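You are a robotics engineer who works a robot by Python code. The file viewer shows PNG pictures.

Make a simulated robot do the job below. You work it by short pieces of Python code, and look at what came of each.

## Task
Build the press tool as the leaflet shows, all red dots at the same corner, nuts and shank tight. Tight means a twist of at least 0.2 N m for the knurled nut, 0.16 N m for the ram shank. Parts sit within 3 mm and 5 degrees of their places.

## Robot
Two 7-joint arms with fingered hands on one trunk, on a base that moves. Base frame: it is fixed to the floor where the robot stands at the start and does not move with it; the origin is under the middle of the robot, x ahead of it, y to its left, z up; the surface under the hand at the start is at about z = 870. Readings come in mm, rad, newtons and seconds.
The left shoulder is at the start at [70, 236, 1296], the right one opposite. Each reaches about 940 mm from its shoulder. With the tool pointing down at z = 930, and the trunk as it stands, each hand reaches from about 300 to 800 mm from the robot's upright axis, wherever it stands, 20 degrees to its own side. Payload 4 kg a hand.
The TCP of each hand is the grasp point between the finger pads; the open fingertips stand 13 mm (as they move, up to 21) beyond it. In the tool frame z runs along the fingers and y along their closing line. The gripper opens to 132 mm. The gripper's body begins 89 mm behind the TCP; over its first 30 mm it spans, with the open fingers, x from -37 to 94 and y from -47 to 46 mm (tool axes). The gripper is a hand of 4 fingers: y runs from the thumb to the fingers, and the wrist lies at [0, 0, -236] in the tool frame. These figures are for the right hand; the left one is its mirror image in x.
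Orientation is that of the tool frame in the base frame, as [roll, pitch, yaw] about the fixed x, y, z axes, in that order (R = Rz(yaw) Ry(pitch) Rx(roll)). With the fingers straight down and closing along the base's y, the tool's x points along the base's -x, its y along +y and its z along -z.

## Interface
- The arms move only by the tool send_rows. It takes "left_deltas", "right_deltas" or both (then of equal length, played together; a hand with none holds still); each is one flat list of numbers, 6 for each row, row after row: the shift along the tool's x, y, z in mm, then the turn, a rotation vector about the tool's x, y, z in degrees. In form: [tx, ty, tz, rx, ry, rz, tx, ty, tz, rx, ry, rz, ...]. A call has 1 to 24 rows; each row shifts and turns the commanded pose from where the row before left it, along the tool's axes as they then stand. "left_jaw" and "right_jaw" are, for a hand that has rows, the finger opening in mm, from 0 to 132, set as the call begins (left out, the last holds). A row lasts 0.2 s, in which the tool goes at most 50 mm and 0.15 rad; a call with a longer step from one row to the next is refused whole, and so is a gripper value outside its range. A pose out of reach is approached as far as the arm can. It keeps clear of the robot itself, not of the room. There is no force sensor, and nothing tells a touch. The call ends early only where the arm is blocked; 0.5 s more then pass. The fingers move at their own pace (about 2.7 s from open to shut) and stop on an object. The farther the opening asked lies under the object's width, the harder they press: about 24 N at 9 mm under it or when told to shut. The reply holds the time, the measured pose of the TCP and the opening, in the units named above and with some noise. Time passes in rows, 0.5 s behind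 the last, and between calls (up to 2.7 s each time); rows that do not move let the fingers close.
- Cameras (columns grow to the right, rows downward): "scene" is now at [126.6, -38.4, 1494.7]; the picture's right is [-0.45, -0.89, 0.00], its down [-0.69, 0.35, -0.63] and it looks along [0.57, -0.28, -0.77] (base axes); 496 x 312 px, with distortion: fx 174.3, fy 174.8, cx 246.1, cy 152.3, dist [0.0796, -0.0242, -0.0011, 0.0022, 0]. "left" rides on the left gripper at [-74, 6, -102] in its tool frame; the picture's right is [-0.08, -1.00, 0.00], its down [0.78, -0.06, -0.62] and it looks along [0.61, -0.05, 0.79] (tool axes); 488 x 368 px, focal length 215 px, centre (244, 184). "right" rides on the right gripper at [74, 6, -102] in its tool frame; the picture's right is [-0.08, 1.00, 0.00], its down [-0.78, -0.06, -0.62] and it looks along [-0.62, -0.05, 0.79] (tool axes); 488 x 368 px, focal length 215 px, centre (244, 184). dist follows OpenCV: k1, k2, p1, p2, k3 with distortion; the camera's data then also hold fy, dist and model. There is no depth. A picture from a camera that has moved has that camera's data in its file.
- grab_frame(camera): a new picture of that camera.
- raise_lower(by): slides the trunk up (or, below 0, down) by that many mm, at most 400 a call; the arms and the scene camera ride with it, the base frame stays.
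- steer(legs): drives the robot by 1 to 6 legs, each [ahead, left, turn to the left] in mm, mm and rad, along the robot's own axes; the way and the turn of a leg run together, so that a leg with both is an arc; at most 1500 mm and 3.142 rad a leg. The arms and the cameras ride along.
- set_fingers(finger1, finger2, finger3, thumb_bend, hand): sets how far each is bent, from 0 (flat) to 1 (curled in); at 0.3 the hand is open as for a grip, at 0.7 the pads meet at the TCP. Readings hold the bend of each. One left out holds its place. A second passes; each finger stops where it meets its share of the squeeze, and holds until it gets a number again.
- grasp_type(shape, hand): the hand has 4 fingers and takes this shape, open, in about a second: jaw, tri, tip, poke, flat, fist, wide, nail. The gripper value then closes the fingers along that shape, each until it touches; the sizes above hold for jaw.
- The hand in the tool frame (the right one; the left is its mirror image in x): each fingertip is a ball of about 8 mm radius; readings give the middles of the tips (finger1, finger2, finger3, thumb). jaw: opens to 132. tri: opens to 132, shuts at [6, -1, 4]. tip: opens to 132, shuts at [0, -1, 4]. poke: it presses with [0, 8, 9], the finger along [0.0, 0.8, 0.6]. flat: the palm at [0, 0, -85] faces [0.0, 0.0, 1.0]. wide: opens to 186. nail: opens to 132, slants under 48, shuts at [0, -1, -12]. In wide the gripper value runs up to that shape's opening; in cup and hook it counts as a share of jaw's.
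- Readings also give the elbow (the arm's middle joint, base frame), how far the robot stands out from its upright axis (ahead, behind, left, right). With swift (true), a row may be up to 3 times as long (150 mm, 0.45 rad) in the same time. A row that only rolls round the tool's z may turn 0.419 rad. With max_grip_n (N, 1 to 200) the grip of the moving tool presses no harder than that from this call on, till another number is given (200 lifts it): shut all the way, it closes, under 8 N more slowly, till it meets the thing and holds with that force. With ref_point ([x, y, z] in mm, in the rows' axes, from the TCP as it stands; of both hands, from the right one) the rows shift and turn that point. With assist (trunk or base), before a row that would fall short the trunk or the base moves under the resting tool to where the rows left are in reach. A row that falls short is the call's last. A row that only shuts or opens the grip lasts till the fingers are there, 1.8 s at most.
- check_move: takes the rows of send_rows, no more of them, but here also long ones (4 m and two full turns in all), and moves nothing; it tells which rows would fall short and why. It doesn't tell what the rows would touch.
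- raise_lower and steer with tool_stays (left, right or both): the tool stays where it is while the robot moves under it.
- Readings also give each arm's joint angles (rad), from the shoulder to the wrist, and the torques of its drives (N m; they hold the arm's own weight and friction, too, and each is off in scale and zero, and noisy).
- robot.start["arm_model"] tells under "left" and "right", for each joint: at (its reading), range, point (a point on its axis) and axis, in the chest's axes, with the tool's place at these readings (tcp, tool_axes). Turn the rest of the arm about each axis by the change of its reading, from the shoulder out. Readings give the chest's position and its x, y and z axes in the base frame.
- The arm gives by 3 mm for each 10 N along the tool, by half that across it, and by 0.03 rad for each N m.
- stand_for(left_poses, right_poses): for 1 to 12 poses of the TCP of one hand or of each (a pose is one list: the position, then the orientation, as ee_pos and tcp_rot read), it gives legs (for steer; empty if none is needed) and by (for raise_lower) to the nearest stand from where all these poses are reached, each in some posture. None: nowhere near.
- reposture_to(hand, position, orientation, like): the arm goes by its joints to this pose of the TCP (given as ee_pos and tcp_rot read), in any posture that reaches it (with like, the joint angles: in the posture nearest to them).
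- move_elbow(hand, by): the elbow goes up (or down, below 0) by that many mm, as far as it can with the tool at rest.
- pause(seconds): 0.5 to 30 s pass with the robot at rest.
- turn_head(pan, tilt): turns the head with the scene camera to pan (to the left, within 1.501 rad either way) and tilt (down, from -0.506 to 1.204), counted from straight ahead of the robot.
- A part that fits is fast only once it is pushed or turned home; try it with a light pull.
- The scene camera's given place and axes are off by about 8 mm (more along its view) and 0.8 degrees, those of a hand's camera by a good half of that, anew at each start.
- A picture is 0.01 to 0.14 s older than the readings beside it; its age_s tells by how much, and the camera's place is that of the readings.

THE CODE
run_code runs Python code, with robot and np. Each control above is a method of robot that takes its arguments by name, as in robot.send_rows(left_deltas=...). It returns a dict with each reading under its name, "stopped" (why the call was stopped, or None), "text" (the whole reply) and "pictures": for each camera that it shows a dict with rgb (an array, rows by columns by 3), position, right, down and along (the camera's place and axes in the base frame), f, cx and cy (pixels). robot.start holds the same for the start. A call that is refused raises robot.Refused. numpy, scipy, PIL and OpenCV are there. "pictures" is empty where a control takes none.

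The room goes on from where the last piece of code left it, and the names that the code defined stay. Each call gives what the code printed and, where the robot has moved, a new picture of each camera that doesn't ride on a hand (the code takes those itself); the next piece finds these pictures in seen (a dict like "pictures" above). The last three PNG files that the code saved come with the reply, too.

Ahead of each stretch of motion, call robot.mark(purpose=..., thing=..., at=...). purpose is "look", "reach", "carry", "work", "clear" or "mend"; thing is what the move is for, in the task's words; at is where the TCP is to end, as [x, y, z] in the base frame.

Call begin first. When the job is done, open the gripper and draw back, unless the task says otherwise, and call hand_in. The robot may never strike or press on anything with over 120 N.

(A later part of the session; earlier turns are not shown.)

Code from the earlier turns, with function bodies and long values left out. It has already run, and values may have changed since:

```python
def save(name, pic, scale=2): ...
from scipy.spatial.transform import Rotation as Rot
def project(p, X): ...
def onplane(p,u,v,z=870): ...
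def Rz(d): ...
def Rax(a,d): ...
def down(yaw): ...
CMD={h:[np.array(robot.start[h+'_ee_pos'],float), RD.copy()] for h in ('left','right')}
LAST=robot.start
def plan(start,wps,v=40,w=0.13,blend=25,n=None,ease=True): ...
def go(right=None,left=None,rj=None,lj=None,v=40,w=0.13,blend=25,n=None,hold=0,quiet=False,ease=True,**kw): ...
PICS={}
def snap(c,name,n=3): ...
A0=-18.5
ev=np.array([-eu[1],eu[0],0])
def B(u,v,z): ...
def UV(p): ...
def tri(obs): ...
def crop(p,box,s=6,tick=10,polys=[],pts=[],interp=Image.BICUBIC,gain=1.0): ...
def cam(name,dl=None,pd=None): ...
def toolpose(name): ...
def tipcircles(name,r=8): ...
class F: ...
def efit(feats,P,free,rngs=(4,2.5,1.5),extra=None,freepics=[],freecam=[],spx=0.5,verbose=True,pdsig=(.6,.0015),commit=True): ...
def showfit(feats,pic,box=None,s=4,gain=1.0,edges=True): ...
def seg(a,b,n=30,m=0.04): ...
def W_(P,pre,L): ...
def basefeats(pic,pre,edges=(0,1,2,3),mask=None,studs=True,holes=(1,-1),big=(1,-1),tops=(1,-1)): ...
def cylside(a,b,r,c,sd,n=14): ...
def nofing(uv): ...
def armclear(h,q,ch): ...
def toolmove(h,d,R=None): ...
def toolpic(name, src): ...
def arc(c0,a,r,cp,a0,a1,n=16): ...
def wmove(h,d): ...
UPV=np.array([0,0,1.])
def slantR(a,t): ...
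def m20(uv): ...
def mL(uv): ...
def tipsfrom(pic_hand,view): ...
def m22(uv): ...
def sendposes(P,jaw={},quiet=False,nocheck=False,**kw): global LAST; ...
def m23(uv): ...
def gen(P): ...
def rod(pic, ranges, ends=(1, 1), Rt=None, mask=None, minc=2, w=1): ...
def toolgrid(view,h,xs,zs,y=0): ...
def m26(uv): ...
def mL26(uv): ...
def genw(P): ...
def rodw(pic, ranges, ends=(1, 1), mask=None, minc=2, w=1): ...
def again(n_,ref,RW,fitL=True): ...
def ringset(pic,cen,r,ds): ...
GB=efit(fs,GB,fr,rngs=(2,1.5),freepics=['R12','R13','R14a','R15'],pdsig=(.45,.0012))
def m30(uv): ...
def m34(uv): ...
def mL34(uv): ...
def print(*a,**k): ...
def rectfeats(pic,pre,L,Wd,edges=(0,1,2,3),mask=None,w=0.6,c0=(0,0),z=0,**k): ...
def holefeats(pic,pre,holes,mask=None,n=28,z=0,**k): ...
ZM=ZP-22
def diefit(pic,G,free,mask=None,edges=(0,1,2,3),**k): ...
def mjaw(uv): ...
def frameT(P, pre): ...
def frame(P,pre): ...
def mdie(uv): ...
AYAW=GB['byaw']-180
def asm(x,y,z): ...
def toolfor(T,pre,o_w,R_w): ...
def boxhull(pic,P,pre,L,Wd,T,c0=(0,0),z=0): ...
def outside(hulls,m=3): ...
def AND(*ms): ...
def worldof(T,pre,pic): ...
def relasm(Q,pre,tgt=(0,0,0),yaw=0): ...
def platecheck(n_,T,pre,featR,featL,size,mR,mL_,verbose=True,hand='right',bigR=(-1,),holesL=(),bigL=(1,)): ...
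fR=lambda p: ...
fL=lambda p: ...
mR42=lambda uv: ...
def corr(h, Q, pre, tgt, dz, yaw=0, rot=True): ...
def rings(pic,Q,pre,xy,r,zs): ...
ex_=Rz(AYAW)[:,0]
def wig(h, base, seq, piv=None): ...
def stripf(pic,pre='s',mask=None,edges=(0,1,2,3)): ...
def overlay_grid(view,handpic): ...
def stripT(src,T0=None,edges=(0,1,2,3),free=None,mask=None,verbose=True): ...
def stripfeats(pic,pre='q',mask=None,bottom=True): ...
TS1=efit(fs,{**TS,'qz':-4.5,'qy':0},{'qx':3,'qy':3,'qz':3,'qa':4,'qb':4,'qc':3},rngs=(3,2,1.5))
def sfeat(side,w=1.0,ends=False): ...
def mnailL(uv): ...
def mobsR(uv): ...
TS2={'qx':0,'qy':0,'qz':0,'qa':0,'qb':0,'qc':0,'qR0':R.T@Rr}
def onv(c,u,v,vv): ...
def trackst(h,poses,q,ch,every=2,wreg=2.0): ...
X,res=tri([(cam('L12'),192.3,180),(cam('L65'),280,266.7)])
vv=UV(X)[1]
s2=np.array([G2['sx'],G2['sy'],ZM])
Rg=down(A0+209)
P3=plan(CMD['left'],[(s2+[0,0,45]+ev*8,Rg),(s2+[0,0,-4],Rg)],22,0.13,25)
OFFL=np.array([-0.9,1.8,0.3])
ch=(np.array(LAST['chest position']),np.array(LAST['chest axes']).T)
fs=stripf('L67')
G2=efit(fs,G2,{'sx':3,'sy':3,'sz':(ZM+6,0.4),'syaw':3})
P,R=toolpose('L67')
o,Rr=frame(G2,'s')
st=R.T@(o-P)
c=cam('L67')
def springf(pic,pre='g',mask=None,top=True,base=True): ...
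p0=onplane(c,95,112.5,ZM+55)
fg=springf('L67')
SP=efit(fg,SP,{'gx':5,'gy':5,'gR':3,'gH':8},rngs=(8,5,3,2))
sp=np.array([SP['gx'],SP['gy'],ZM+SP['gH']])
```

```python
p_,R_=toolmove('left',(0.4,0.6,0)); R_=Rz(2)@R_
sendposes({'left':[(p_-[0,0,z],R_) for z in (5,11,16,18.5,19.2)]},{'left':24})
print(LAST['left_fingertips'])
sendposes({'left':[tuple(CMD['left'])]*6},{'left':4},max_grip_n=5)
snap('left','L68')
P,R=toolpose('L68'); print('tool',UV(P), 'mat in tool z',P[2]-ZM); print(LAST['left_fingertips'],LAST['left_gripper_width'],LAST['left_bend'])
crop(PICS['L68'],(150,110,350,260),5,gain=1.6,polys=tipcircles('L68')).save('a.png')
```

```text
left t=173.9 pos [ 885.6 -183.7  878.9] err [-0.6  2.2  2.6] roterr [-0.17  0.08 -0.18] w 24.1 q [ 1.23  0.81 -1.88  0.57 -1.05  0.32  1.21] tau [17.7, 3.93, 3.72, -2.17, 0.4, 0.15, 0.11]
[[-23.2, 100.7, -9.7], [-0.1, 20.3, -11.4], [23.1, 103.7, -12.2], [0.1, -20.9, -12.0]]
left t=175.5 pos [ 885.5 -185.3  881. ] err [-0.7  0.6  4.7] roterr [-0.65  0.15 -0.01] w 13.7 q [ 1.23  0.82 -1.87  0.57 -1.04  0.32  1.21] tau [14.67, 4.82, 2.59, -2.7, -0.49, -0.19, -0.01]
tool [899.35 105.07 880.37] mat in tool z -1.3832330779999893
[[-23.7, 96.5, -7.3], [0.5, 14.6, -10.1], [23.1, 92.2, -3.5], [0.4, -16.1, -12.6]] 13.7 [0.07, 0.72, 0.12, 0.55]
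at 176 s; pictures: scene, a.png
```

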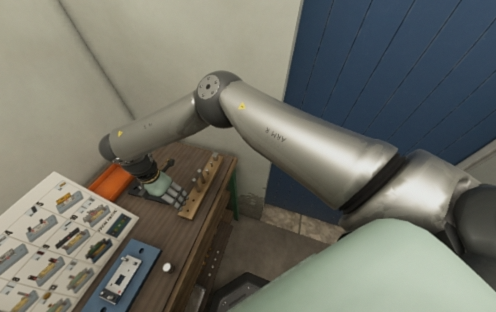

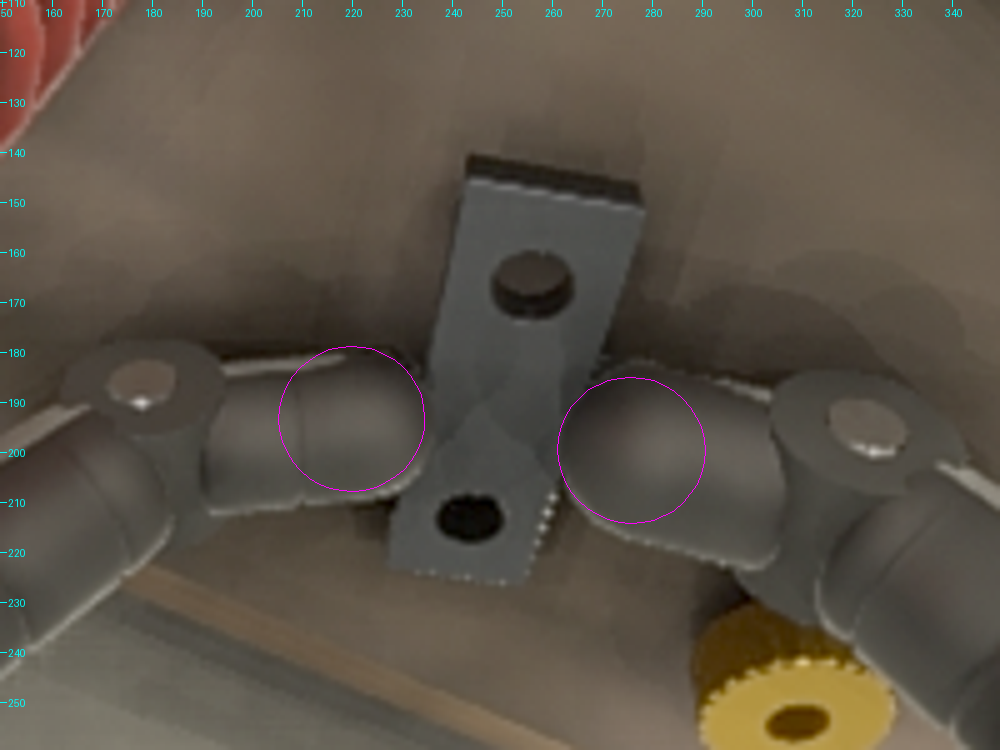

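```python
robot.mark(purpose='carry',thing='second strip',at=[float(x) for x in asm(43,0,50)])
sendposes({'left':[wmove('left',(0,0,z)) for z in (7,15,23)]})
snap('left','L69')
P,R=toolpose('L69'); print('tool',UV(P), 'mat in tool z',P[2]-ZM); print(LAST['left_fingertips'],LAST['left_gripper_width'],LAST['left_bend'])
crop(PICS['L69'],(150,110,350,260),5,gain=1.6,polys=tipcircles('L69')).save('a.png')
```

```text
left t=176.6 pos [ 884.2 -184.7  900.9] err [-2.   1.2  1.6] roterr [ 0.11  0.2  -0.12] w 11.1 q [ 1.28  0.87 -1.85  0.67 -1.1   0.26  1.22] tau [18.02, 4.66, 5.18, -2.74, 0.0, 0.0, 0.06]
tool [897.9  106.29 899.29] mat in tool z 17.53586008269383
[[-22.8, 92.5, -2.7], [0.4, 12.3, -10.7], [23.1, 92.2, -3.5], [0.1, -16.9, -12.0]] 11.1 [0.12, 0.72, 0.12, 0.55]
at 177 s; pictures: scene, a.png
```

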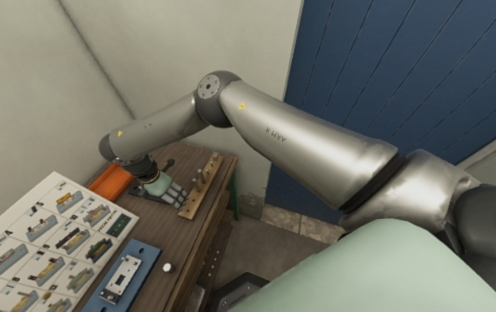

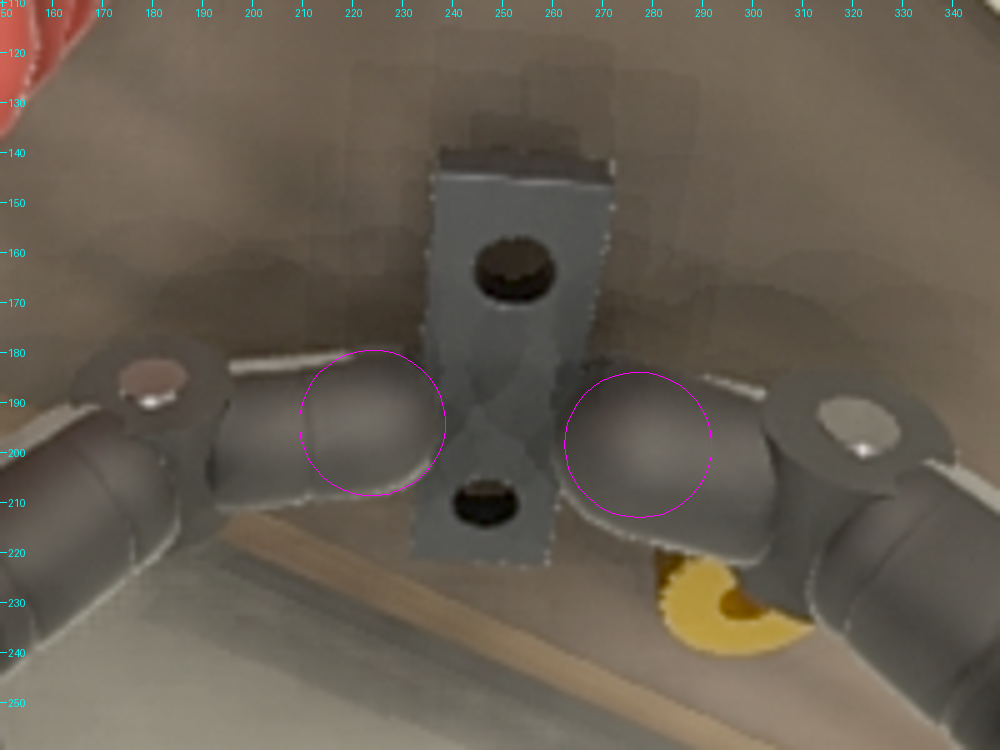

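```python
def macross(uv):
    u,v=uv.T; return ~((v>178)&(v<212)&((u<240)|(u>258)))
def s2feat(pic,mask=macross,near=-1):
    fs=rectfeats(pic,'q',55,17.4,edges=(0,1,2,3),mask=mask,w=0.8,minc=3)+holefeats(pic,'q',[(17,0,4.4),(-17,0,4.4)],minc=3,pol=-1)
    fs.append(F(pic,lambda P,c:W_(P,'q',seg((near*27.5,-8,-6),(near*27.5,8,-6),20,0.02)),w=0.6,minc=3))
    return fs
t=toolpic('tL69','L69'); fs=s2feat(t)
TS3=efit(fs,{'qx':0,'qy':-1.5,'qz':-5,'qa':0,'qb':0,'qc':0,'qR0':np.diag([1.,-1,-1])},{'qx':3,'qy':3,'qz':3,'qa':4,'qb':4,'qc':3},rngs=(4,2.5,1.5))
showfit(fs,t,s=8,gain=1.7).save('a.png')
print('first strip: single cam',frame(TS1,'q')[0],'two cams',frame(TS2,'q')[0])
tp,tR=toolfor(TS3,'q',asm(43,0,54),Rz(AYAW+90)); print(UV(tp),np.degrees(Rot.from_matrix(tR@down(A0+180).T).as_rotvec()))
c0,C0=CMD['left']; OFFL=np.array([-0.3,2.1,0.2])
wp=[(c0+[0,0,45]+ev*15,C0),(B(890,300,985),down(A0+198)),(B(820,425,1000),down(A0+188)),(B(650,415,1000),down(A0+182)),(B(560,200,990),down(A0+180)),(tp-OFFL+ev*30+[0,0,18],tR),(tp-OFFL,tR)]
P2=plan(CMD['left'],wp,42,0.13,60); print(len(P2)); q2=trackst('left',P2,np.array(LAST['left_joint angles']),ch,every=3)
```

```text
qx=-1.33(0.41) qy=-1.62(0.08) qz=-7.07(0.55) qa=-0.21(1.16) qb=-0.58(0.46) qc=0.10(0.23)
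  med|r| {'tL69': 0.31}
first strip: single cam [ 0.71  0.25 -3.84] two cams [ 0.22  0.62 -4.44]
[548.6  -32.8  950.69] [ 0.02 -0.62  0.12]
26
0 [899. 111. 917.] err 0.0 [ 1.31  0.9  -1.84  0.71 -1.12  0.24  1.22] m 0.34 elbow [ 654.  209. 1339.] clr 59
3 [895. 210. 965.] err 0.0 [ 1.42  1.18 -1.86  0.94 -1.18  0.2   1.03] m 0.28 elbow [ 643.  301. 1376.] clr 54
6 [873. 327. 988.] err 0.0 [ 1.48  1.43 -1.88  1.03 -1.21  0.19  0.71] m 0.26 elbow [ 608.  378. 1393.] clr 58
9 [798. 417. 999.] err 0.0 [ 1.49  1.76 -1.85  1.31 -1.23  0.1   0.49] m 0.24 elbow [ 534.  463. 1404.] clr 115
12 [ 678.  412. 1000.] err 0.0 [ 1.49  2.08 -1.85  1.81 -1.22 -0.05  0.56] m 0.25 elbow [ 437.  519. 1413.] clr 152
15 [609. 317. 995.] err 0.0 [ 1.5   2.07 -1.91  2.18 -1.22 -0.2   0.88] m 0.25 elbow [ 440.  518. 1410.] clr 156
18 [566. 203. 989.] err 0.0 [ 1.5   1.76 -1.97  2.38 -1.23 -0.32  1.34] m 0.14 elbow [ 531.  465. 1400.] clr 191
21 [554.  82. 978.] err 0.0 [ 1.49  1.29 -1.96  2.32 -1.23 -0.34  1.77] m 0.19 elbow [ 631.  335. 1387.] clr 203
24 [550. -24. 957.] err 0.0 [ 1.45  0.92 -1.92  2.11 -1.23 -0.3   1.94] m 0.24 elbow [ 659.  213. 1370.] clr 208
25 [550. -35. 950.] err 0.0 [ 1.44  0.89 -1.92  2.07 -1.22 -0.3   1.94] m 0.25 elbow [ 659.  202. 1366.] clr 208
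at 177 s; pictures: a.png
```

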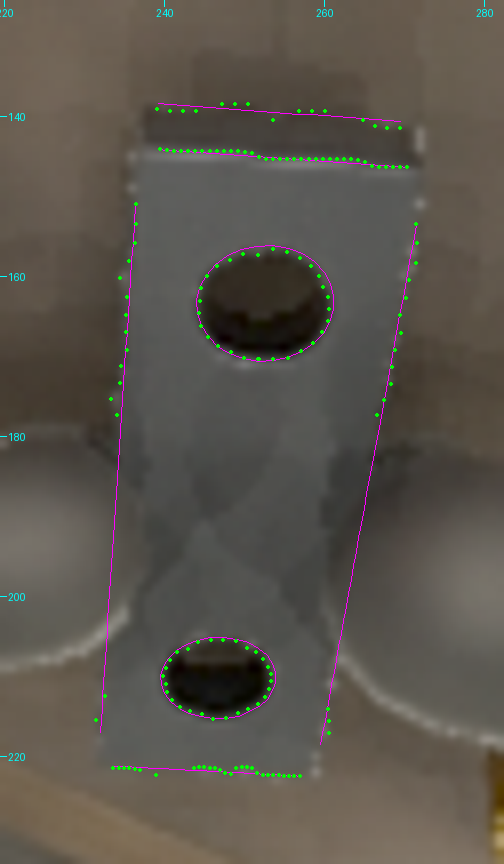

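```python
TS3.update(qx=0.0,qz=-5.3,qa=0,qb=0,qc=0)
tp,tR=toolfor(TS3,'q',asm(43,0,54),Rz(AYAW+90))
wp=[(c0+[0,0,45]+ev*15,C0),(B(890,300,985),down(A0+198)),(B(820,425,1000),down(A0+188)),(B(650,415,1000),down(A0+182)),(B(560,200,990),down(A0+180)),(tp-OFFL+ev*30+[0,0,18],tR),(tp-OFFL,tR)]
P2=plan(CMD['left'],wp,42,0.13,60)
sendposes({'left':P2[:10]}); snap('left','L70a')
sendposes({'left':P2[10:]}) if False else None
save('a.png',PICS['L70a'])
```

```text
left t=179.7 pos [ 888.   145.  1000.2] err [-1.4  2.8  1. ] roterr [0.03 0.34 0.16] w 11.0 q [ 1.5   1.77 -1.85  1.31 -1.24  0.11  0.48] tau [2.28, 1.72, 7.67, -1.28, 0.03, 0.07, 0.08]
at 180 s; pictures: scene, a.png
```

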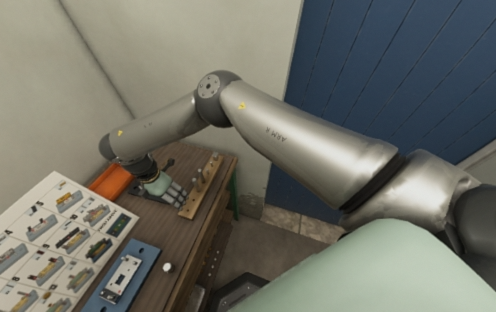

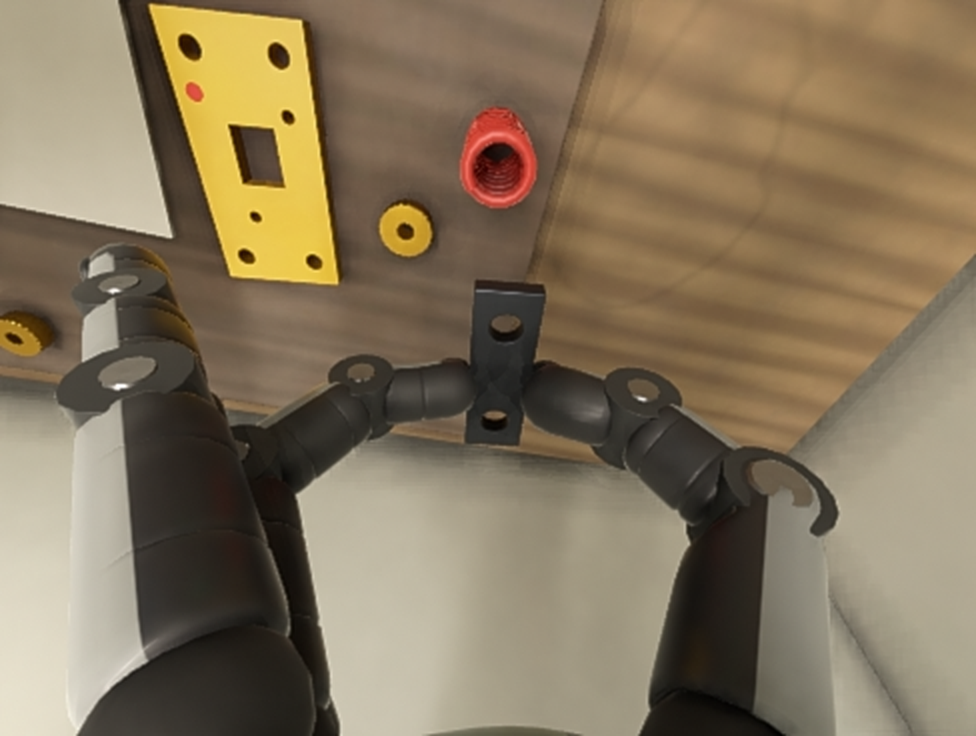

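```python
P2b=plan(CMD['left'],wp[3:],42,0.13,60)
sendposes({'left':P2b})
snap('left','L70'); snap('right','R70')
print(LAST['left_fingertips'],LAST['left_gripper_width'])
crop(PICS['L70'],(120,30,370,260),4,gain=1.3).save('a.png'); crop(PICS['R70'],(170,200,330,330),6,gain=1.3).save('b.png')
```

```text
left t=184.4 pos [ 508.7 -204.1  953.6] err [-0.1  2.8  1.3] roterr [-0.29  0.16 -0.14] w 11.2 q [ 1.46  0.91 -1.95  2.1  -1.19 -0.29  1.93] tau [13.59, 0.82, 7.59, 1.94, 0.28, -0.16, 0.06]
[[-22.8, 92.5, -2.7], [0.4, 12.3, -10.7], [23.1, 92.2, -3.5], [0.1, -16.9, -12.0]] 11.2
at 184 s; pictures: scene, a.png, b.png
```

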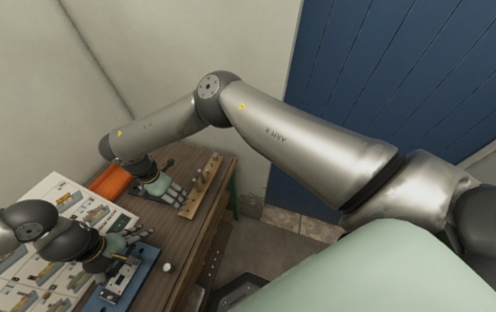

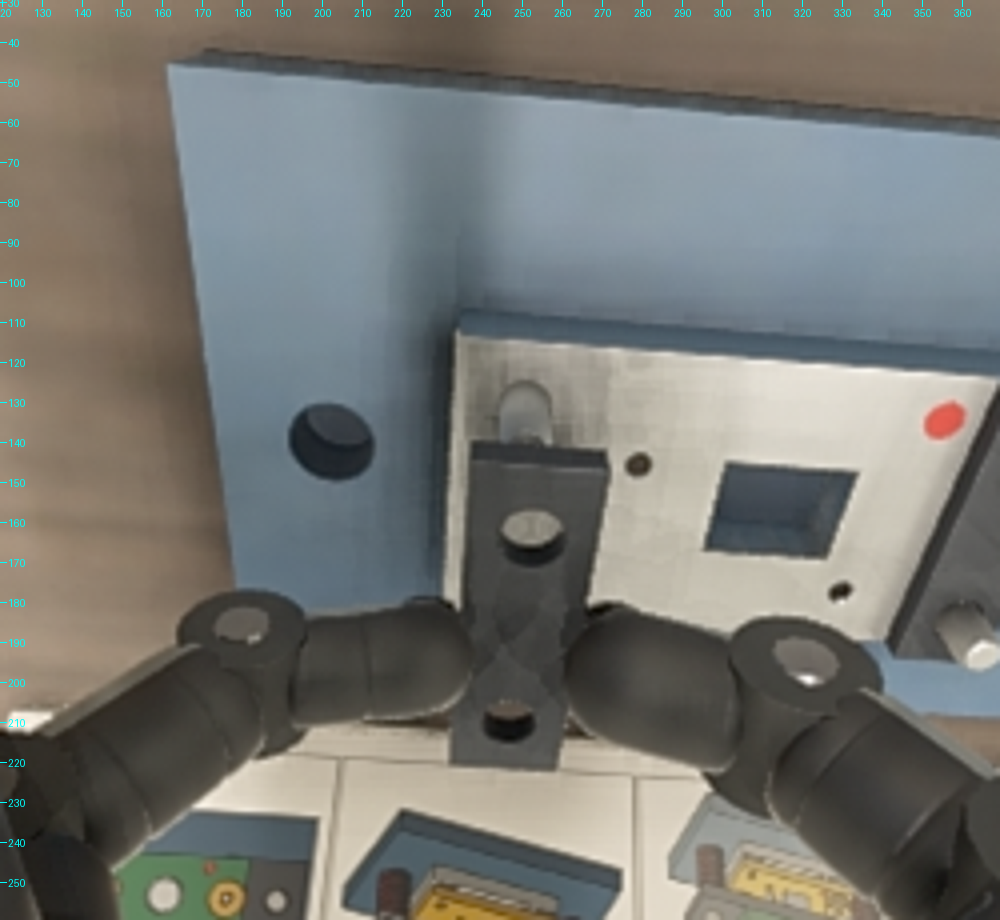

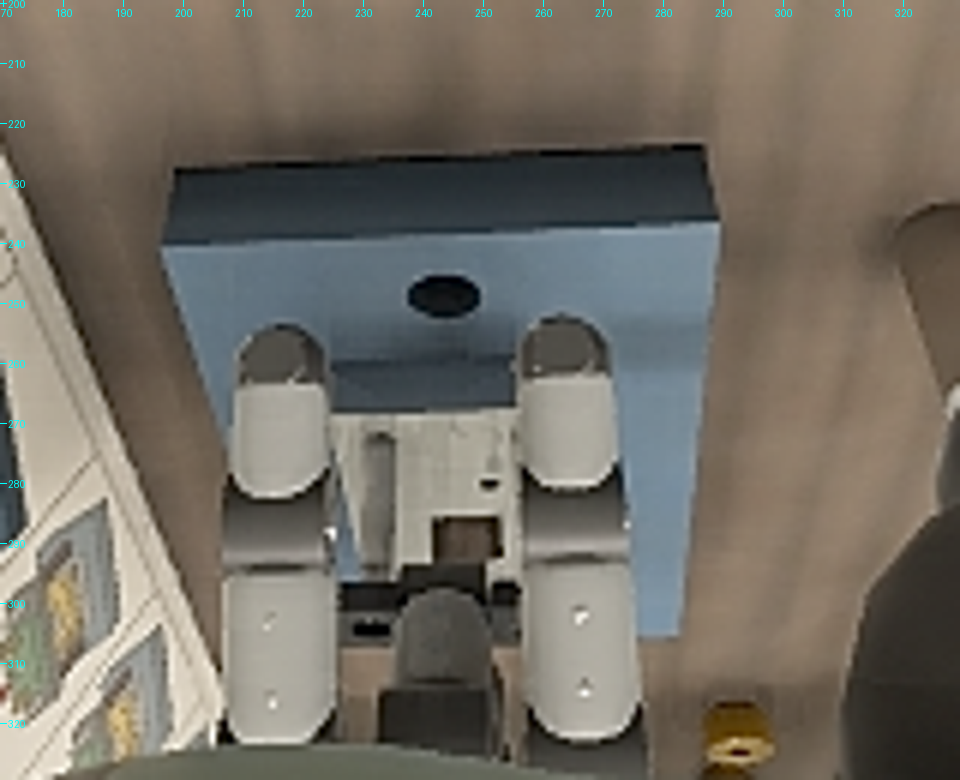

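```python
def mL70(uv):
    u,v=uv.T; return ~((v>174)&((u<345)))&(v<225)&(u>110)&(u<420)
def mR70(uv):
    u,v=uv.T; return nofing(uv)&~((v>249)&(((u>205)&(u<227))|((u>254)&(u<278))))&~((v>292)&(u>235)&(u<252))
def fR(pic):
    return rectfeats(pic,'q',55,17.4,edges=(0,2),mask=mR70,w=0.8,minc=3)+holefeats(pic,'q',[(17,0,4.4)],mR70,minc=3,pol=-1)+[F(pic,lambda P,c:W_(P,'q',seg((-25,-8.7,-6),(25,-8.7,-6),36,0.02)),mR70,w=0.6,minc=3)]
def fL(pic):
    fs=s2feat(pic)
    for f in fs: f.pol=0
    return fs
def stripcheck(n_,T,mL_,mR_):
    Q={**GB,**worldof(T,'q','L'+n_)}
    fs=basefeats('L'+n_,'b',mask=AND(mL_,outside([boxhull('L'+n_,Q,'q',55,17.4,6)])),holes=(),big=(1,),studs=False)+fL('L'+n_)
    fs+=basefeats('R'+n_,'b',mask=AND(mR_,outside([boxhull('R'+n_,Q,'q',55,17.4,6)])),holes=(),big=(1,),studs=False)+fR('R'+n_)
    for sd in (1,-1): fs.append(F('R'+n_,lambda P,c,sd=sd:cylside(asm(43,17,16),asm(43,17,34),3.95,c,sd),w=0.7,minc=3))
    return efit(fs,Q,{'q'+k:3 for k in 'xyzabc'},freepics=['L'+n_,'R'+n_],pdsig=(1.5,.003),rngs=(3,2,1.5)),fs
Q,fs=stripcheck('70',TS3,mL70,mR70)
print(relasm(Q,'q',(43,0,49),90))
o,Rr=frame(Q,'q'); P,R=toolpose('L70'); print('in tool',R.T@(o-P))
showfit(fs,'L70',box=(140,30,420,240),s=4).save('a.png'); showfit(fs,'R70',box=(190,215,300,320),s=9).save('b.png')
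```

```text
qx=508.95(0.29) qy=-202.85(0.21) qz=959.43(0.29) qa=0.34(0.80) qb=0.48(0.43) qc=-0.19(0.21)
  L70 [-0.04 -0.12  0.83] [ 0.07 -0.02  0.03]
  R70 [-0.51 -0.7  -0.51] [-0.04  0.    0.03]
  med|r| {'L70': 0.2, 'R70': 0.16}
(array([-0.33, -0.18,  6.68]), array([-0.69, -0.25, -0.41]))
in tool [-0.37 -1.63 -6.12]
at 184 s; pictures: a.png, b.png
```

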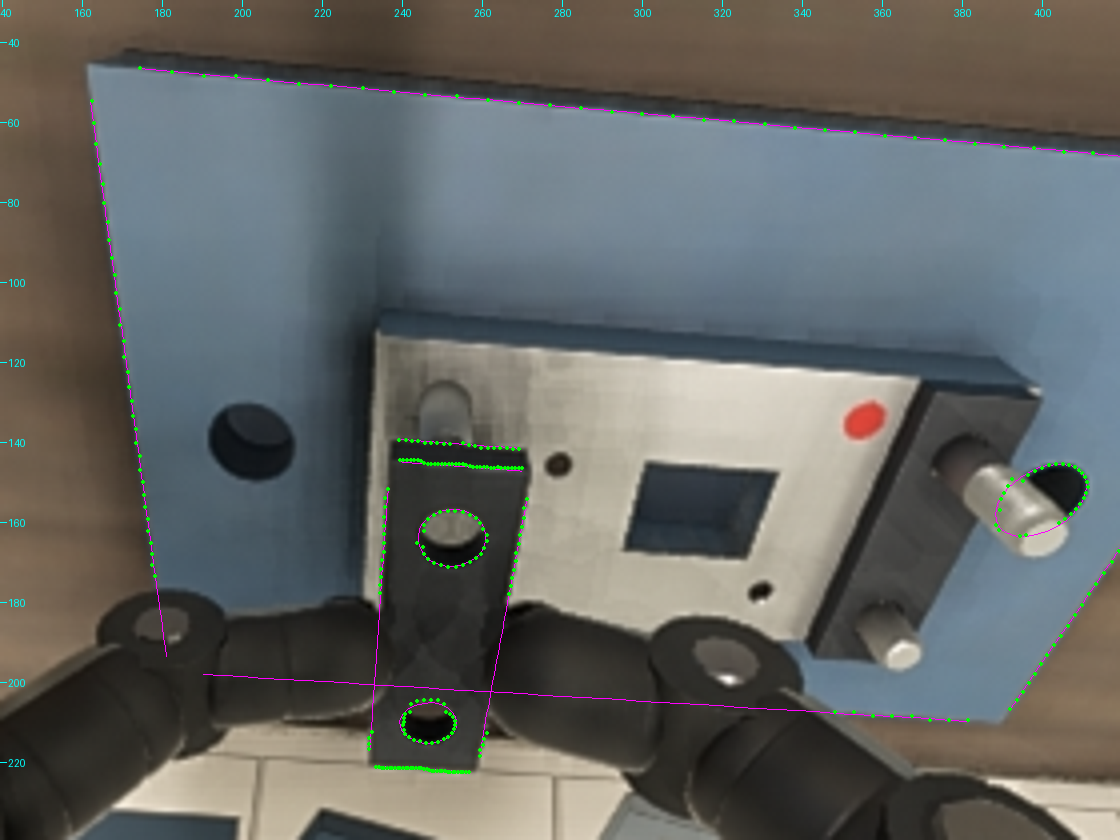

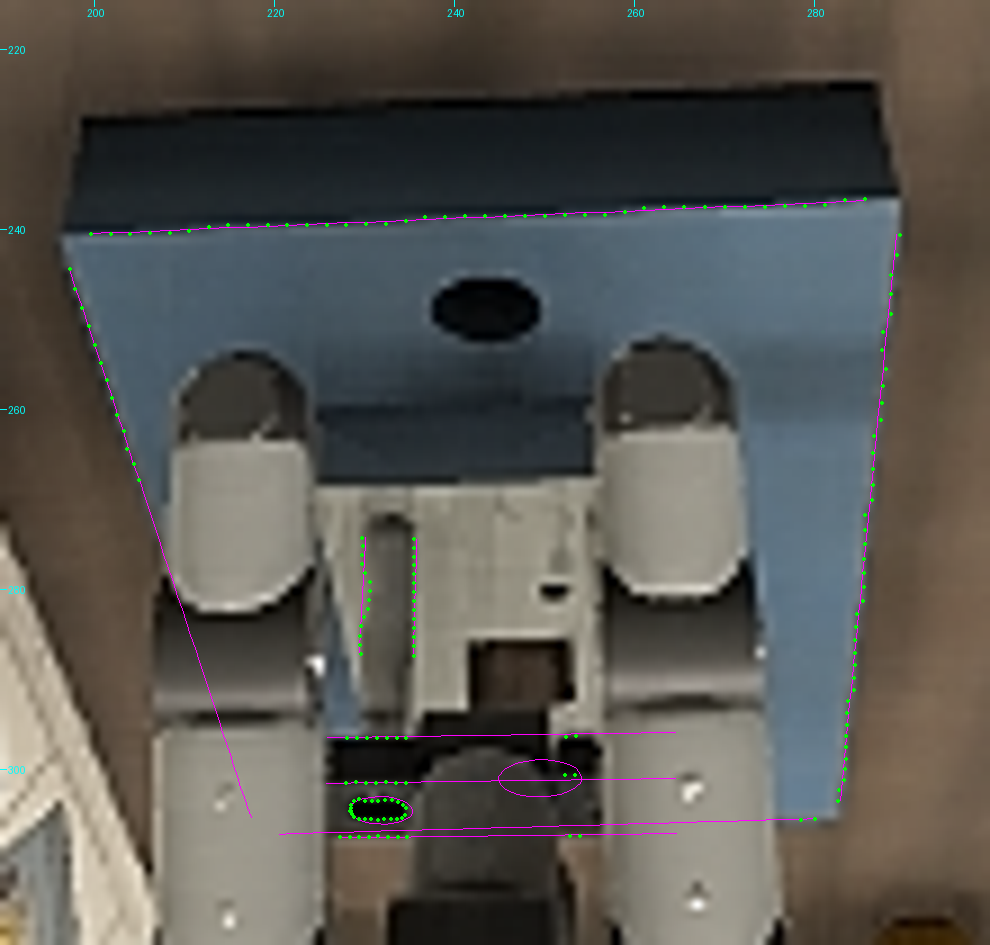

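```python
def stripcheck(n_,T,mL_,mR_):
    Q={**GB,**worldof(T,'q','L'+n_)}
    fs=basefeats('L'+n_,'b',mask=AND(mL_,outside([boxhull('L'+n_,Q,'q',55,17.4,6)])),holes=(),big=(-1,),studs=False)+fL('L'+n_)
    fs+=basefeats('R'+n_,'b',mask=AND(mR_,outside([boxhull('R'+n_,Q,'q',55,17.4,6)])),holes=(),big=(-1,),studs=False)+fR('R'+n_)
    return efit(fs,Q,{'q'+k:3 for k in 'xyzabc'},freepics=['L'+n_,'R'+n_],pdsig=(1.5,.003),rngs=(3,2,1.5)),fs
Q,fs=stripcheck('70',TS3,mL70,mR70)
print(relasm(Q,'q',(43,0,49),90))
o,Rr=frame(Q,'q'); P,R=toolpose('L70'); print('in tool',R.T@(o-P))
def intool(Q,pre,pic):
    o,Rr=frame(Q,pre); P,R=toolpose(pic); T={k:v for k,v in Q.items() if k.startswith(pre)}
    T.update({pre+'a':0,pre+'b':0,pre+'c':0,pre+'R0':R.T@Rr}); T.update(zip((pre+'x',pre+'y',pre+'z'),R.T@(o-P))); return T
TS4=intool(Q,'q','L70')
d_=relasm(Q,'q',(43,0,49),90)[0][2]
go(left=[corr('left',Q,'q',(43,0,49),d_-1.2,yaw=90)],v=3,n=2)
snap('left','L71'); snap('right','R71')
Q,fs=stripcheck('71',TS4,mL70,mR70); print(relasm(Q,'q',(43,0,49),90))
showfit(fs,'L71',box=(140,30,420,240),s=4).save('a.png'); showfit(fs,'R71',box=(190,215,300,320),s=9).save('b.png')
```

```text
qx=509.17(0.26) qy=-202.70(0.16) qz=959.39(0.28) qa=0.25(0.81) qb=0.35(0.42) qc=-0.21(0.22)
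  L70 [0.05 0.21 0.93] [-0.06 -0.01  0.07]
  R70 [-0.55 -0.98 -0.34] [-0.04  0.    0.03]
  med|r| {'L70': 0.18, 'R70': 0.14}
(array([-0.55, -0.03,  6.63]), array([-0.54, -0.22, -0.4 ]))
in tool [-0.25 -1.64 -5.94]
left t=185.3 pos [ 507.6 -204.3  947.9] err [-1.2  3.1  1.1] roterr [-0.39  0.34 -0.14] w 11.2 q [ 1.45  0.9  -1.95  2.09 -1.19 -0.3   1.94] tau [14.12, 0.69, 7.56, 2.37, 0.19, -0.1, 0.06]
qx=508.80(0.25) qy=-203.88(0.15) qz=953.75(0.26) qa=-0.11(0.83) qb=-0.11(0.41) qc=0.16(0.23)
  L71 [-0.05 -0.06  0.69] [-0.07  0.    0.09]
  R71 [-0.55 -0.87 -0.16] [-0.08  0.02  0.02]
  med|r| {'L71': 0.18, 'R71': 0.17}
(array([ 0.69, -0.  ,  1.  ]), array([-0.06, -0.02,  0.19]))
at 185 s; pictures: scene, a.png, b.png
```

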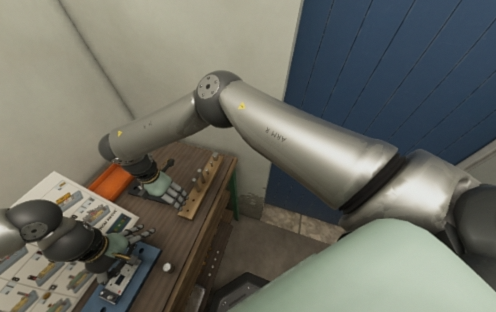

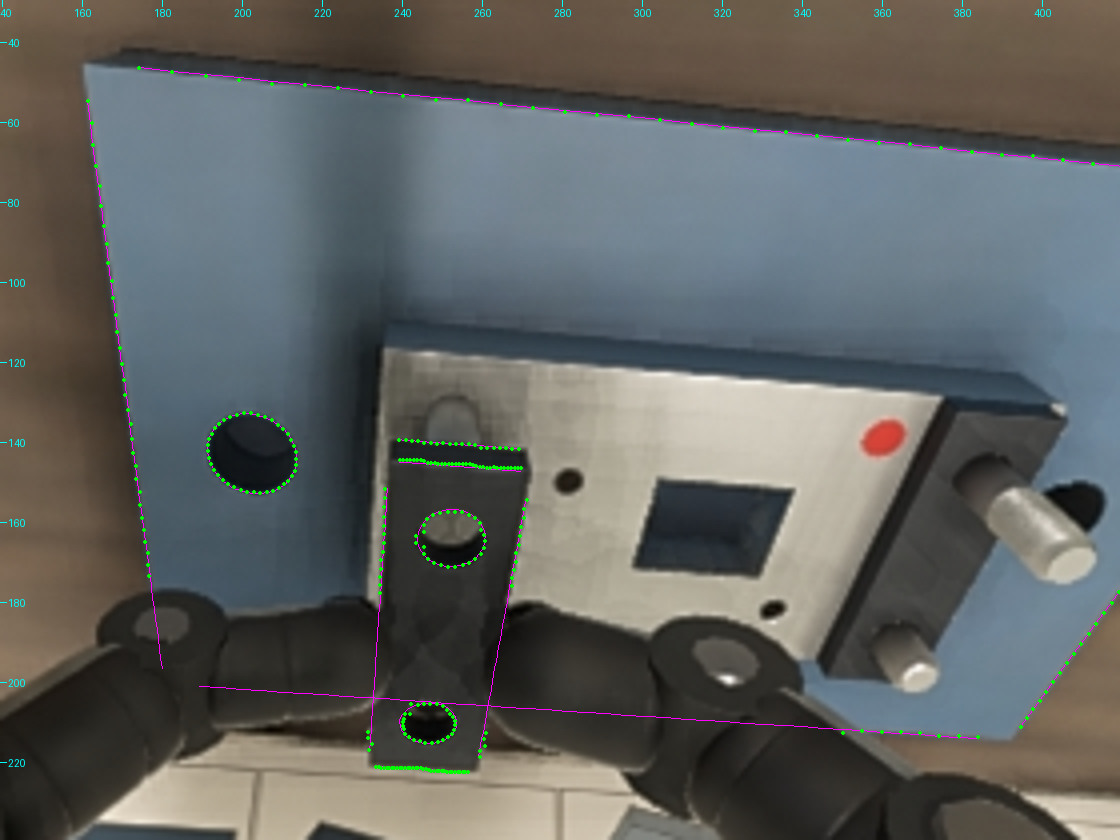

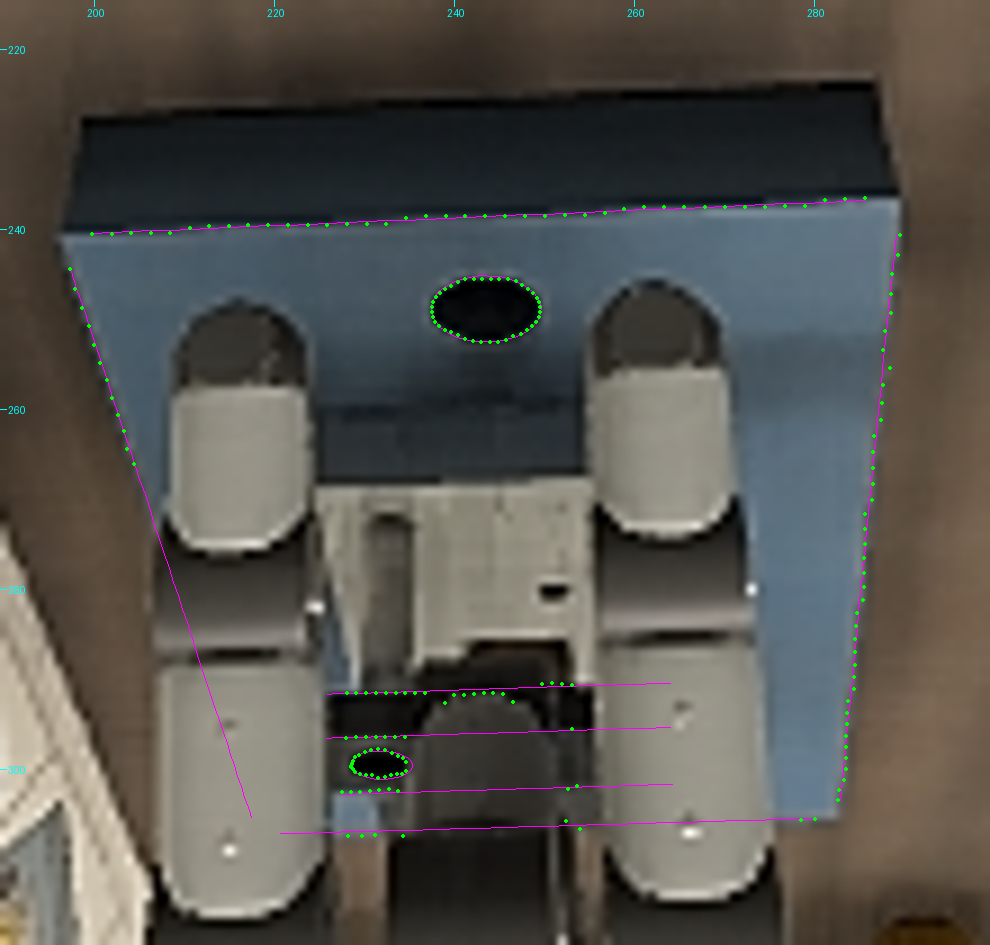

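```python
p1=corr('left',Q,'q',(43,0,49),0.5,yaw=90,rot=False); p1=(p1[0]+ex_*0.1,p1[1])
sendposes({'left':[(p1[0]-[0,0,z],p1[1]) for z in (0,2,5,8,11)]})
snap('left','L72'); snap('right','R72')
Q,fs=stripcheck('72',TS4,mL70,mR70); print(relasm(Q,'q',(43,0,37),90),LAST['left_gripper_width'])
showfit(fs,'L72',box=(140,60,420,240),s=4,edges=False).save('a.png'); showfit(fs,'R72',box=(190,215,300,320),s=9,edges=False).save('b.png')
```

```text
left t=186.7 pos [ 508.3 -202.9  936.9] err [-0.6  3.9  1.6] roterr [-0.39  0.34 -0.14] w 10.6 q [ 1.43  0.9  -1.96  2.07 -1.16 -0.32  1.92] tau [13.63, 2.29, 7.48, 2.54, 0.04, -0.02, 0.05]
qx=509.01(0.25) qy=-202.97(0.14) qz=942.13(0.27) qa=1.49(1.00) qb=-0.86(0.46) qc=-0.05(0.20)
  L72 [ 1.38 -0.29  1.25] [-0.09  0.    0.1 ]
  R72 [-0.33 -0.68 -0.29] [-0.09  0.03  0.03]
  med|r| {'L72': 0.2, 'R72': 0.18}
(array([-0.24, -0.1 ,  1.38]), array([ 0.26,  1.69, -0.07])) 10.6
at 187 s; pictures: scene, a.png, b.png
```

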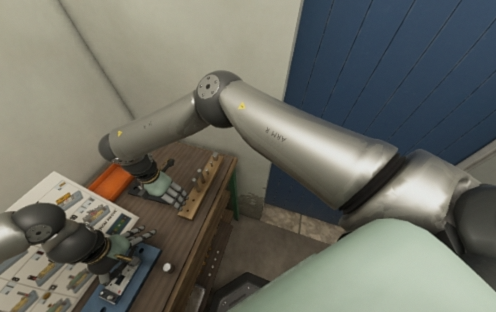

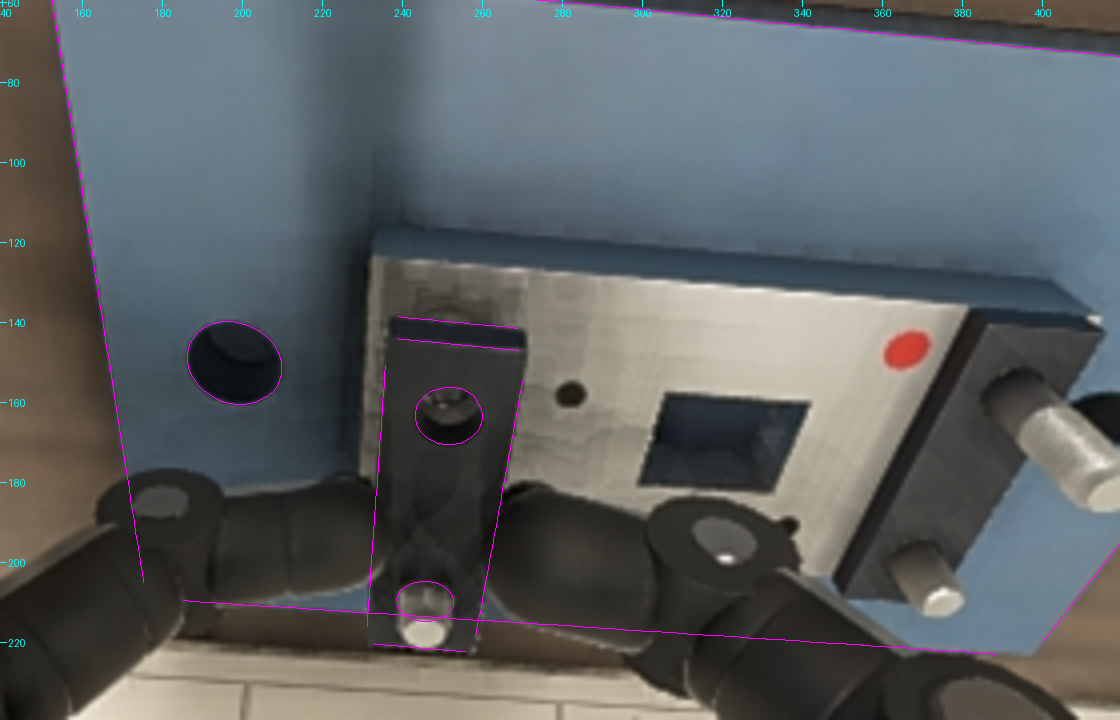

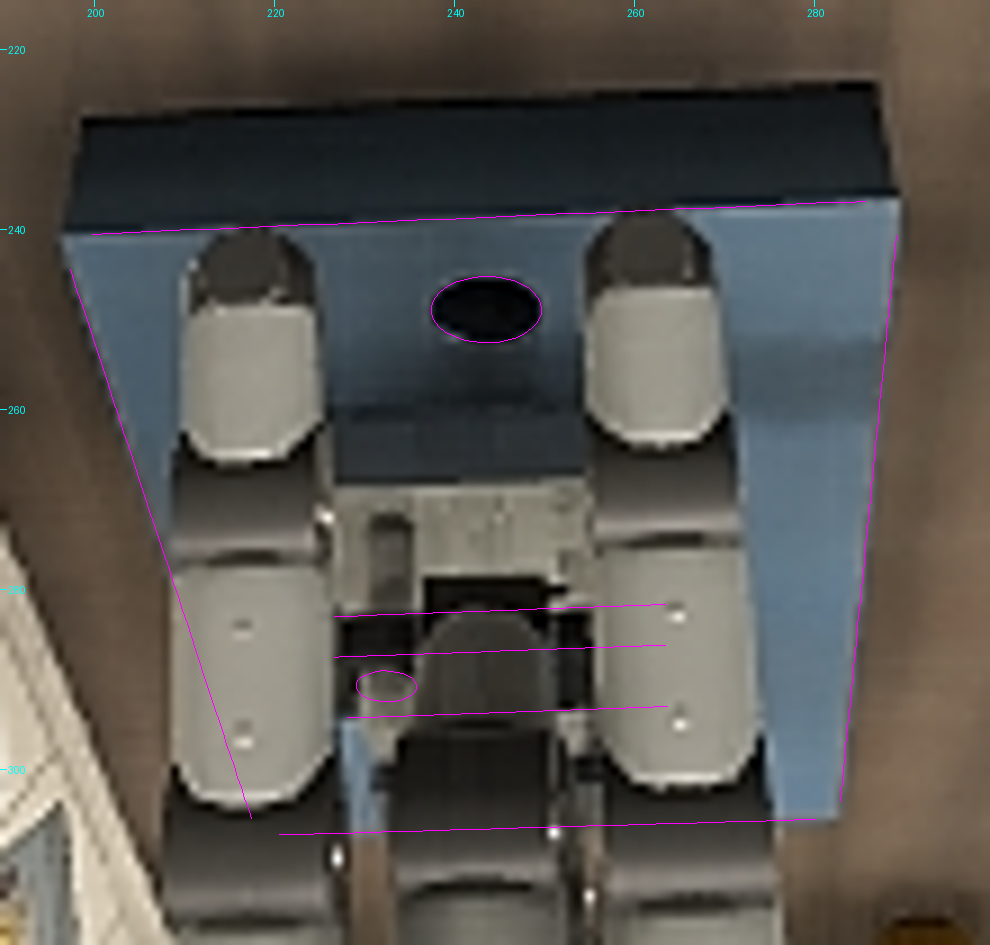

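```python
c0,C0=CMD['left']
sendposes({'left':[(c0+ex_*0.2-[0,0,z],C0) for z in (2,4.5,8,12,16,17.8)]})
snap('left','L73'); snap('right','R73')
print(LAST['left_gripper_width'],LAST['left_fingertips'])
crop(PICS['L73'],(140,90,420,260),4,gain=1.3).save('a.png')
Q={**GB,**worldof(TS4,'q','L73')}
fs=basefeats('L73','b',mask=AND(mL70,outside([boxhull('L73',Q,'q',55,17.4,6)])),holes=(),big=(-1,),studs=False)+rectfeats('L73','q',55,17.4,edges=(0,2,3),mask=macross,w=0.8,minc=3)
Q=efit(fs,Q,{'q'+k:1 for k in 'xyzabc'},freepics=['L73'],pdsig=(1.5,.003),rngs=(3,2,1.5)); print(relasm(Q,'q',(43,0,20),90))
```

```text
left t=188.4 pos [ 507.6 -204.7  922.1] err [-1.3  2.3  4.6] roterr [-0.39  0.34 -0.02] w 14.3 q [ 1.39  0.88 -1.96  2.04 -1.13 -0.34  1.89] tau [12.0, 2.12, 6.02, 1.3, 0.59, -0.29, -0.01]
14.3 [[-22.8, 92.5, -2.7], [0.5, 13.5, -10.1], [23.1, 92.2, -3.5], [0.4, -17.1, -14.3]]
qx=508.76(0.50) qy=-202.66(0.19) qz=928.28(0.84) qa=0.40(0.96) qb=0.16(0.96) qc=-1.47(0.42)
  L73 [ 0.65 -0.26  0.39] [-0.1   0.04  0.02]
  med|r| {'L73': 0.19}
(array([-0.45, -0.42,  4.53]), array([-0.43,  0.45, -1.35]))
at 188 s; pictures: scene, a.png
```

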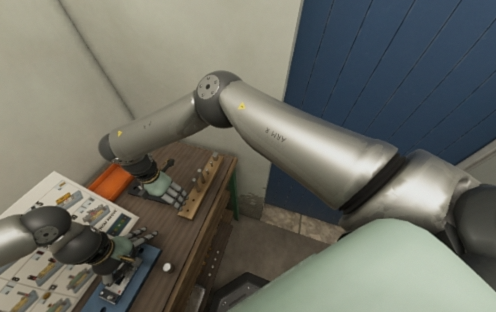

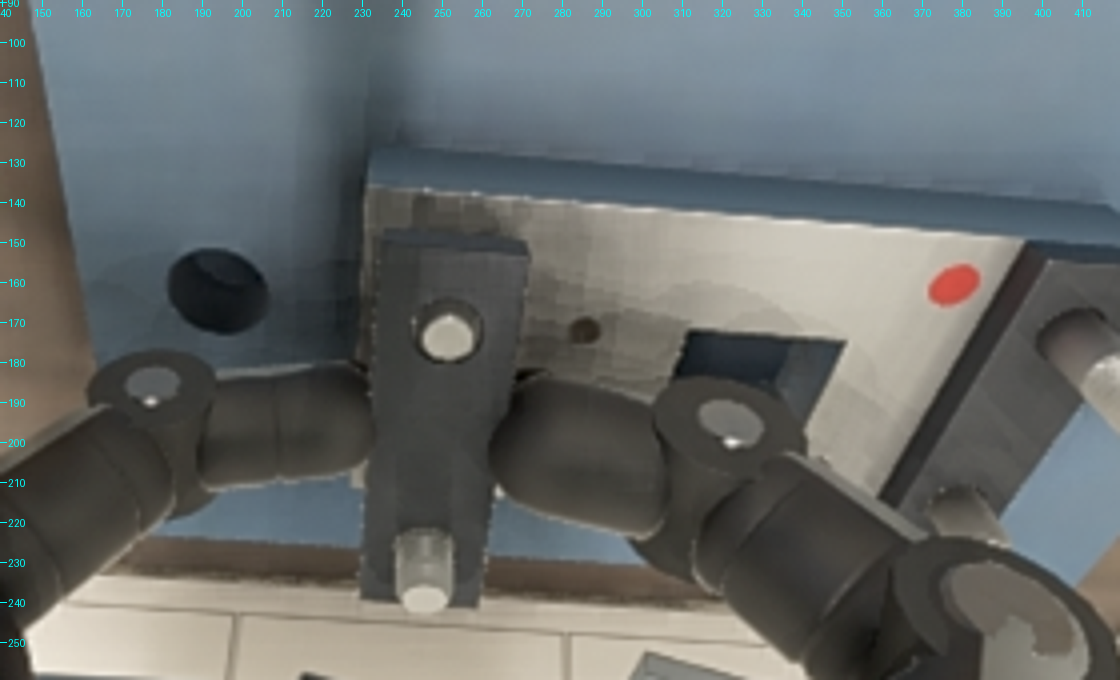

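```python
robot.mark(purpose='clear',thing='second strip',at=[float(x) for x in asm(43,0,40)])
c0,C0=CMD['left']
sendposes({'left':[(c0+[0,0,z],C0) for z in (2,4,10,20)]},{'left':27},max_grip_n=200)
snap('left','L74'); snap('right','R74')
crop(PICS['L74'],(140,70,420,240),4,gain=1.3).save('a.png')
```

```text
left t=189.7 pos [ 507.8 -205.5  939.1] err [-1.1  1.5  1.6] roterr [-0.39  0.34 -0.14] w 25.4 q [ 1.42  0.9  -1.94  2.07 -1.17 -0.32  1.92] tau [13.62, 1.13, 7.78, 1.69, 0.07, 0.02, 0.05]
at 190 s; pictures: scene, a.png
```

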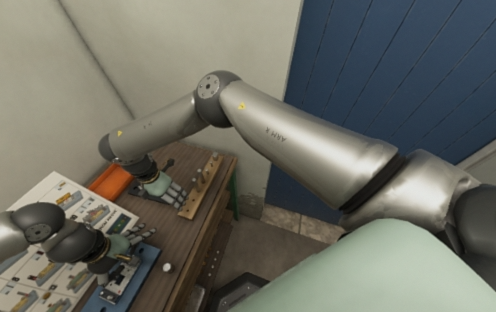

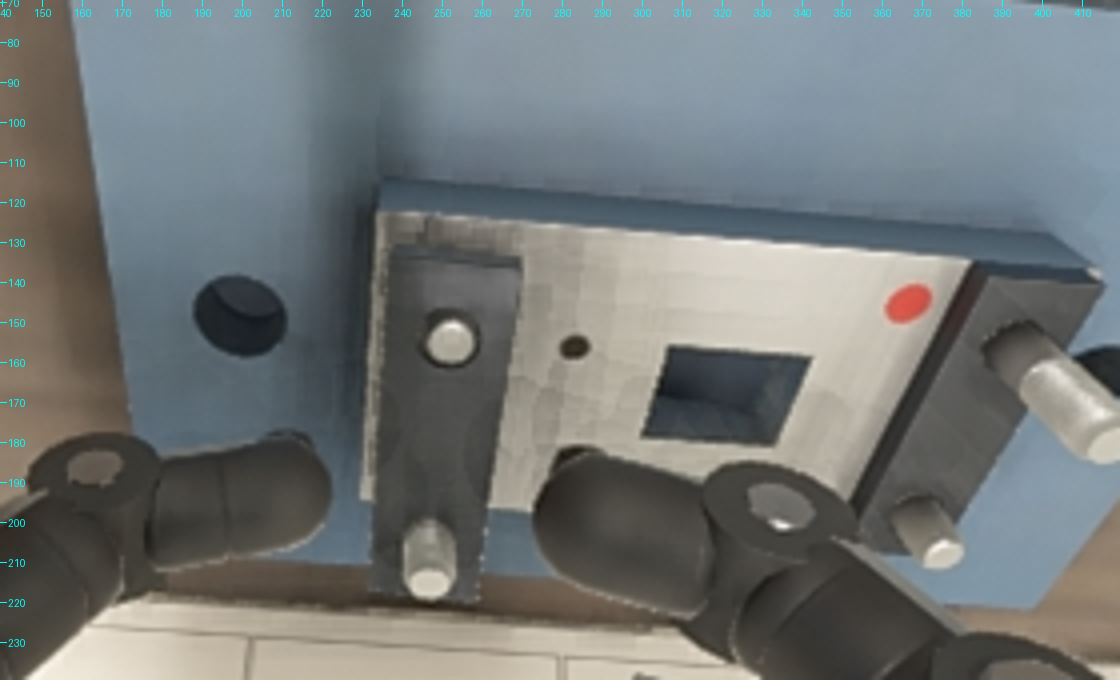

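```python
c=cam('L74')
best=None
for z0 in (27,30):
  for tl in (0,5):
    o=asm(43,0,z0); Q={**GB,'qx':o[0],'qy':o[1],'qz':o[2],'qa':0,'qb':0,'qc':0,'qR0':Rz(AYAW)@Rax(np.array([1.,0,0]),tl)@Rz(90)}
    fs=basefeats('L74','b',mask=AND(mL70,outside([boxhull('L74',Q,'q',55,17.4,6)])),holes=(),big=(-1,),studs=False)+rectfeats('L74','q',55,17.4,edges=(0,1,2,3),w=0.8,minc=3)+holefeats('L74','q',[(-17,0,4.4)],minc=3,pol=-1,w=.5)
    fs+=basefeats('R74','b',mask=mR70,holes=(),big=(-1,),studs=False)
    Q=efit(fs,Q,{'q'+k:(1 if k in 'xy' else 5) for k in 'xyzabc'},freepics=['L74','R74'],pdsig=(1.5,.003),rngs=(5,3,2,1.5),verbose=False); print(relasm(Q,'q',(43,0,20),90))
showfit(fs,'L74',box=(200,110,310,230),s=8,edges=False,gain=1.4).save('a.png')
pl=[project(cam('R74'),W_(Q,'q',[(-27.5,-8.7,z),(27.5,-8.7,z)])) for z in (0,-6)]
crop(PICS['R74'],(200,235,290,310),10,polys=pl,gain=1.3).save('b.png')
crop(PICS['R73'],(200,215,290,300),10,gain=1.3).save('c.png')
```

```text
(array([ 0.51, -2.45, 14.88]), array([0.09, 4.  , 0.68]))
(array([ 0.49, -3.71, 14.53]), array([3.32, 3.24, 0.53]))
(array([ 0.51, -2.48, 14.92]), array([0.03, 4.08, 0.68]))
(array([ 0.51, -2.43, 14.86]), array([0.13, 3.91, 0.68]))
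at 190 s; pictures: a.png, b.png, c.png
```

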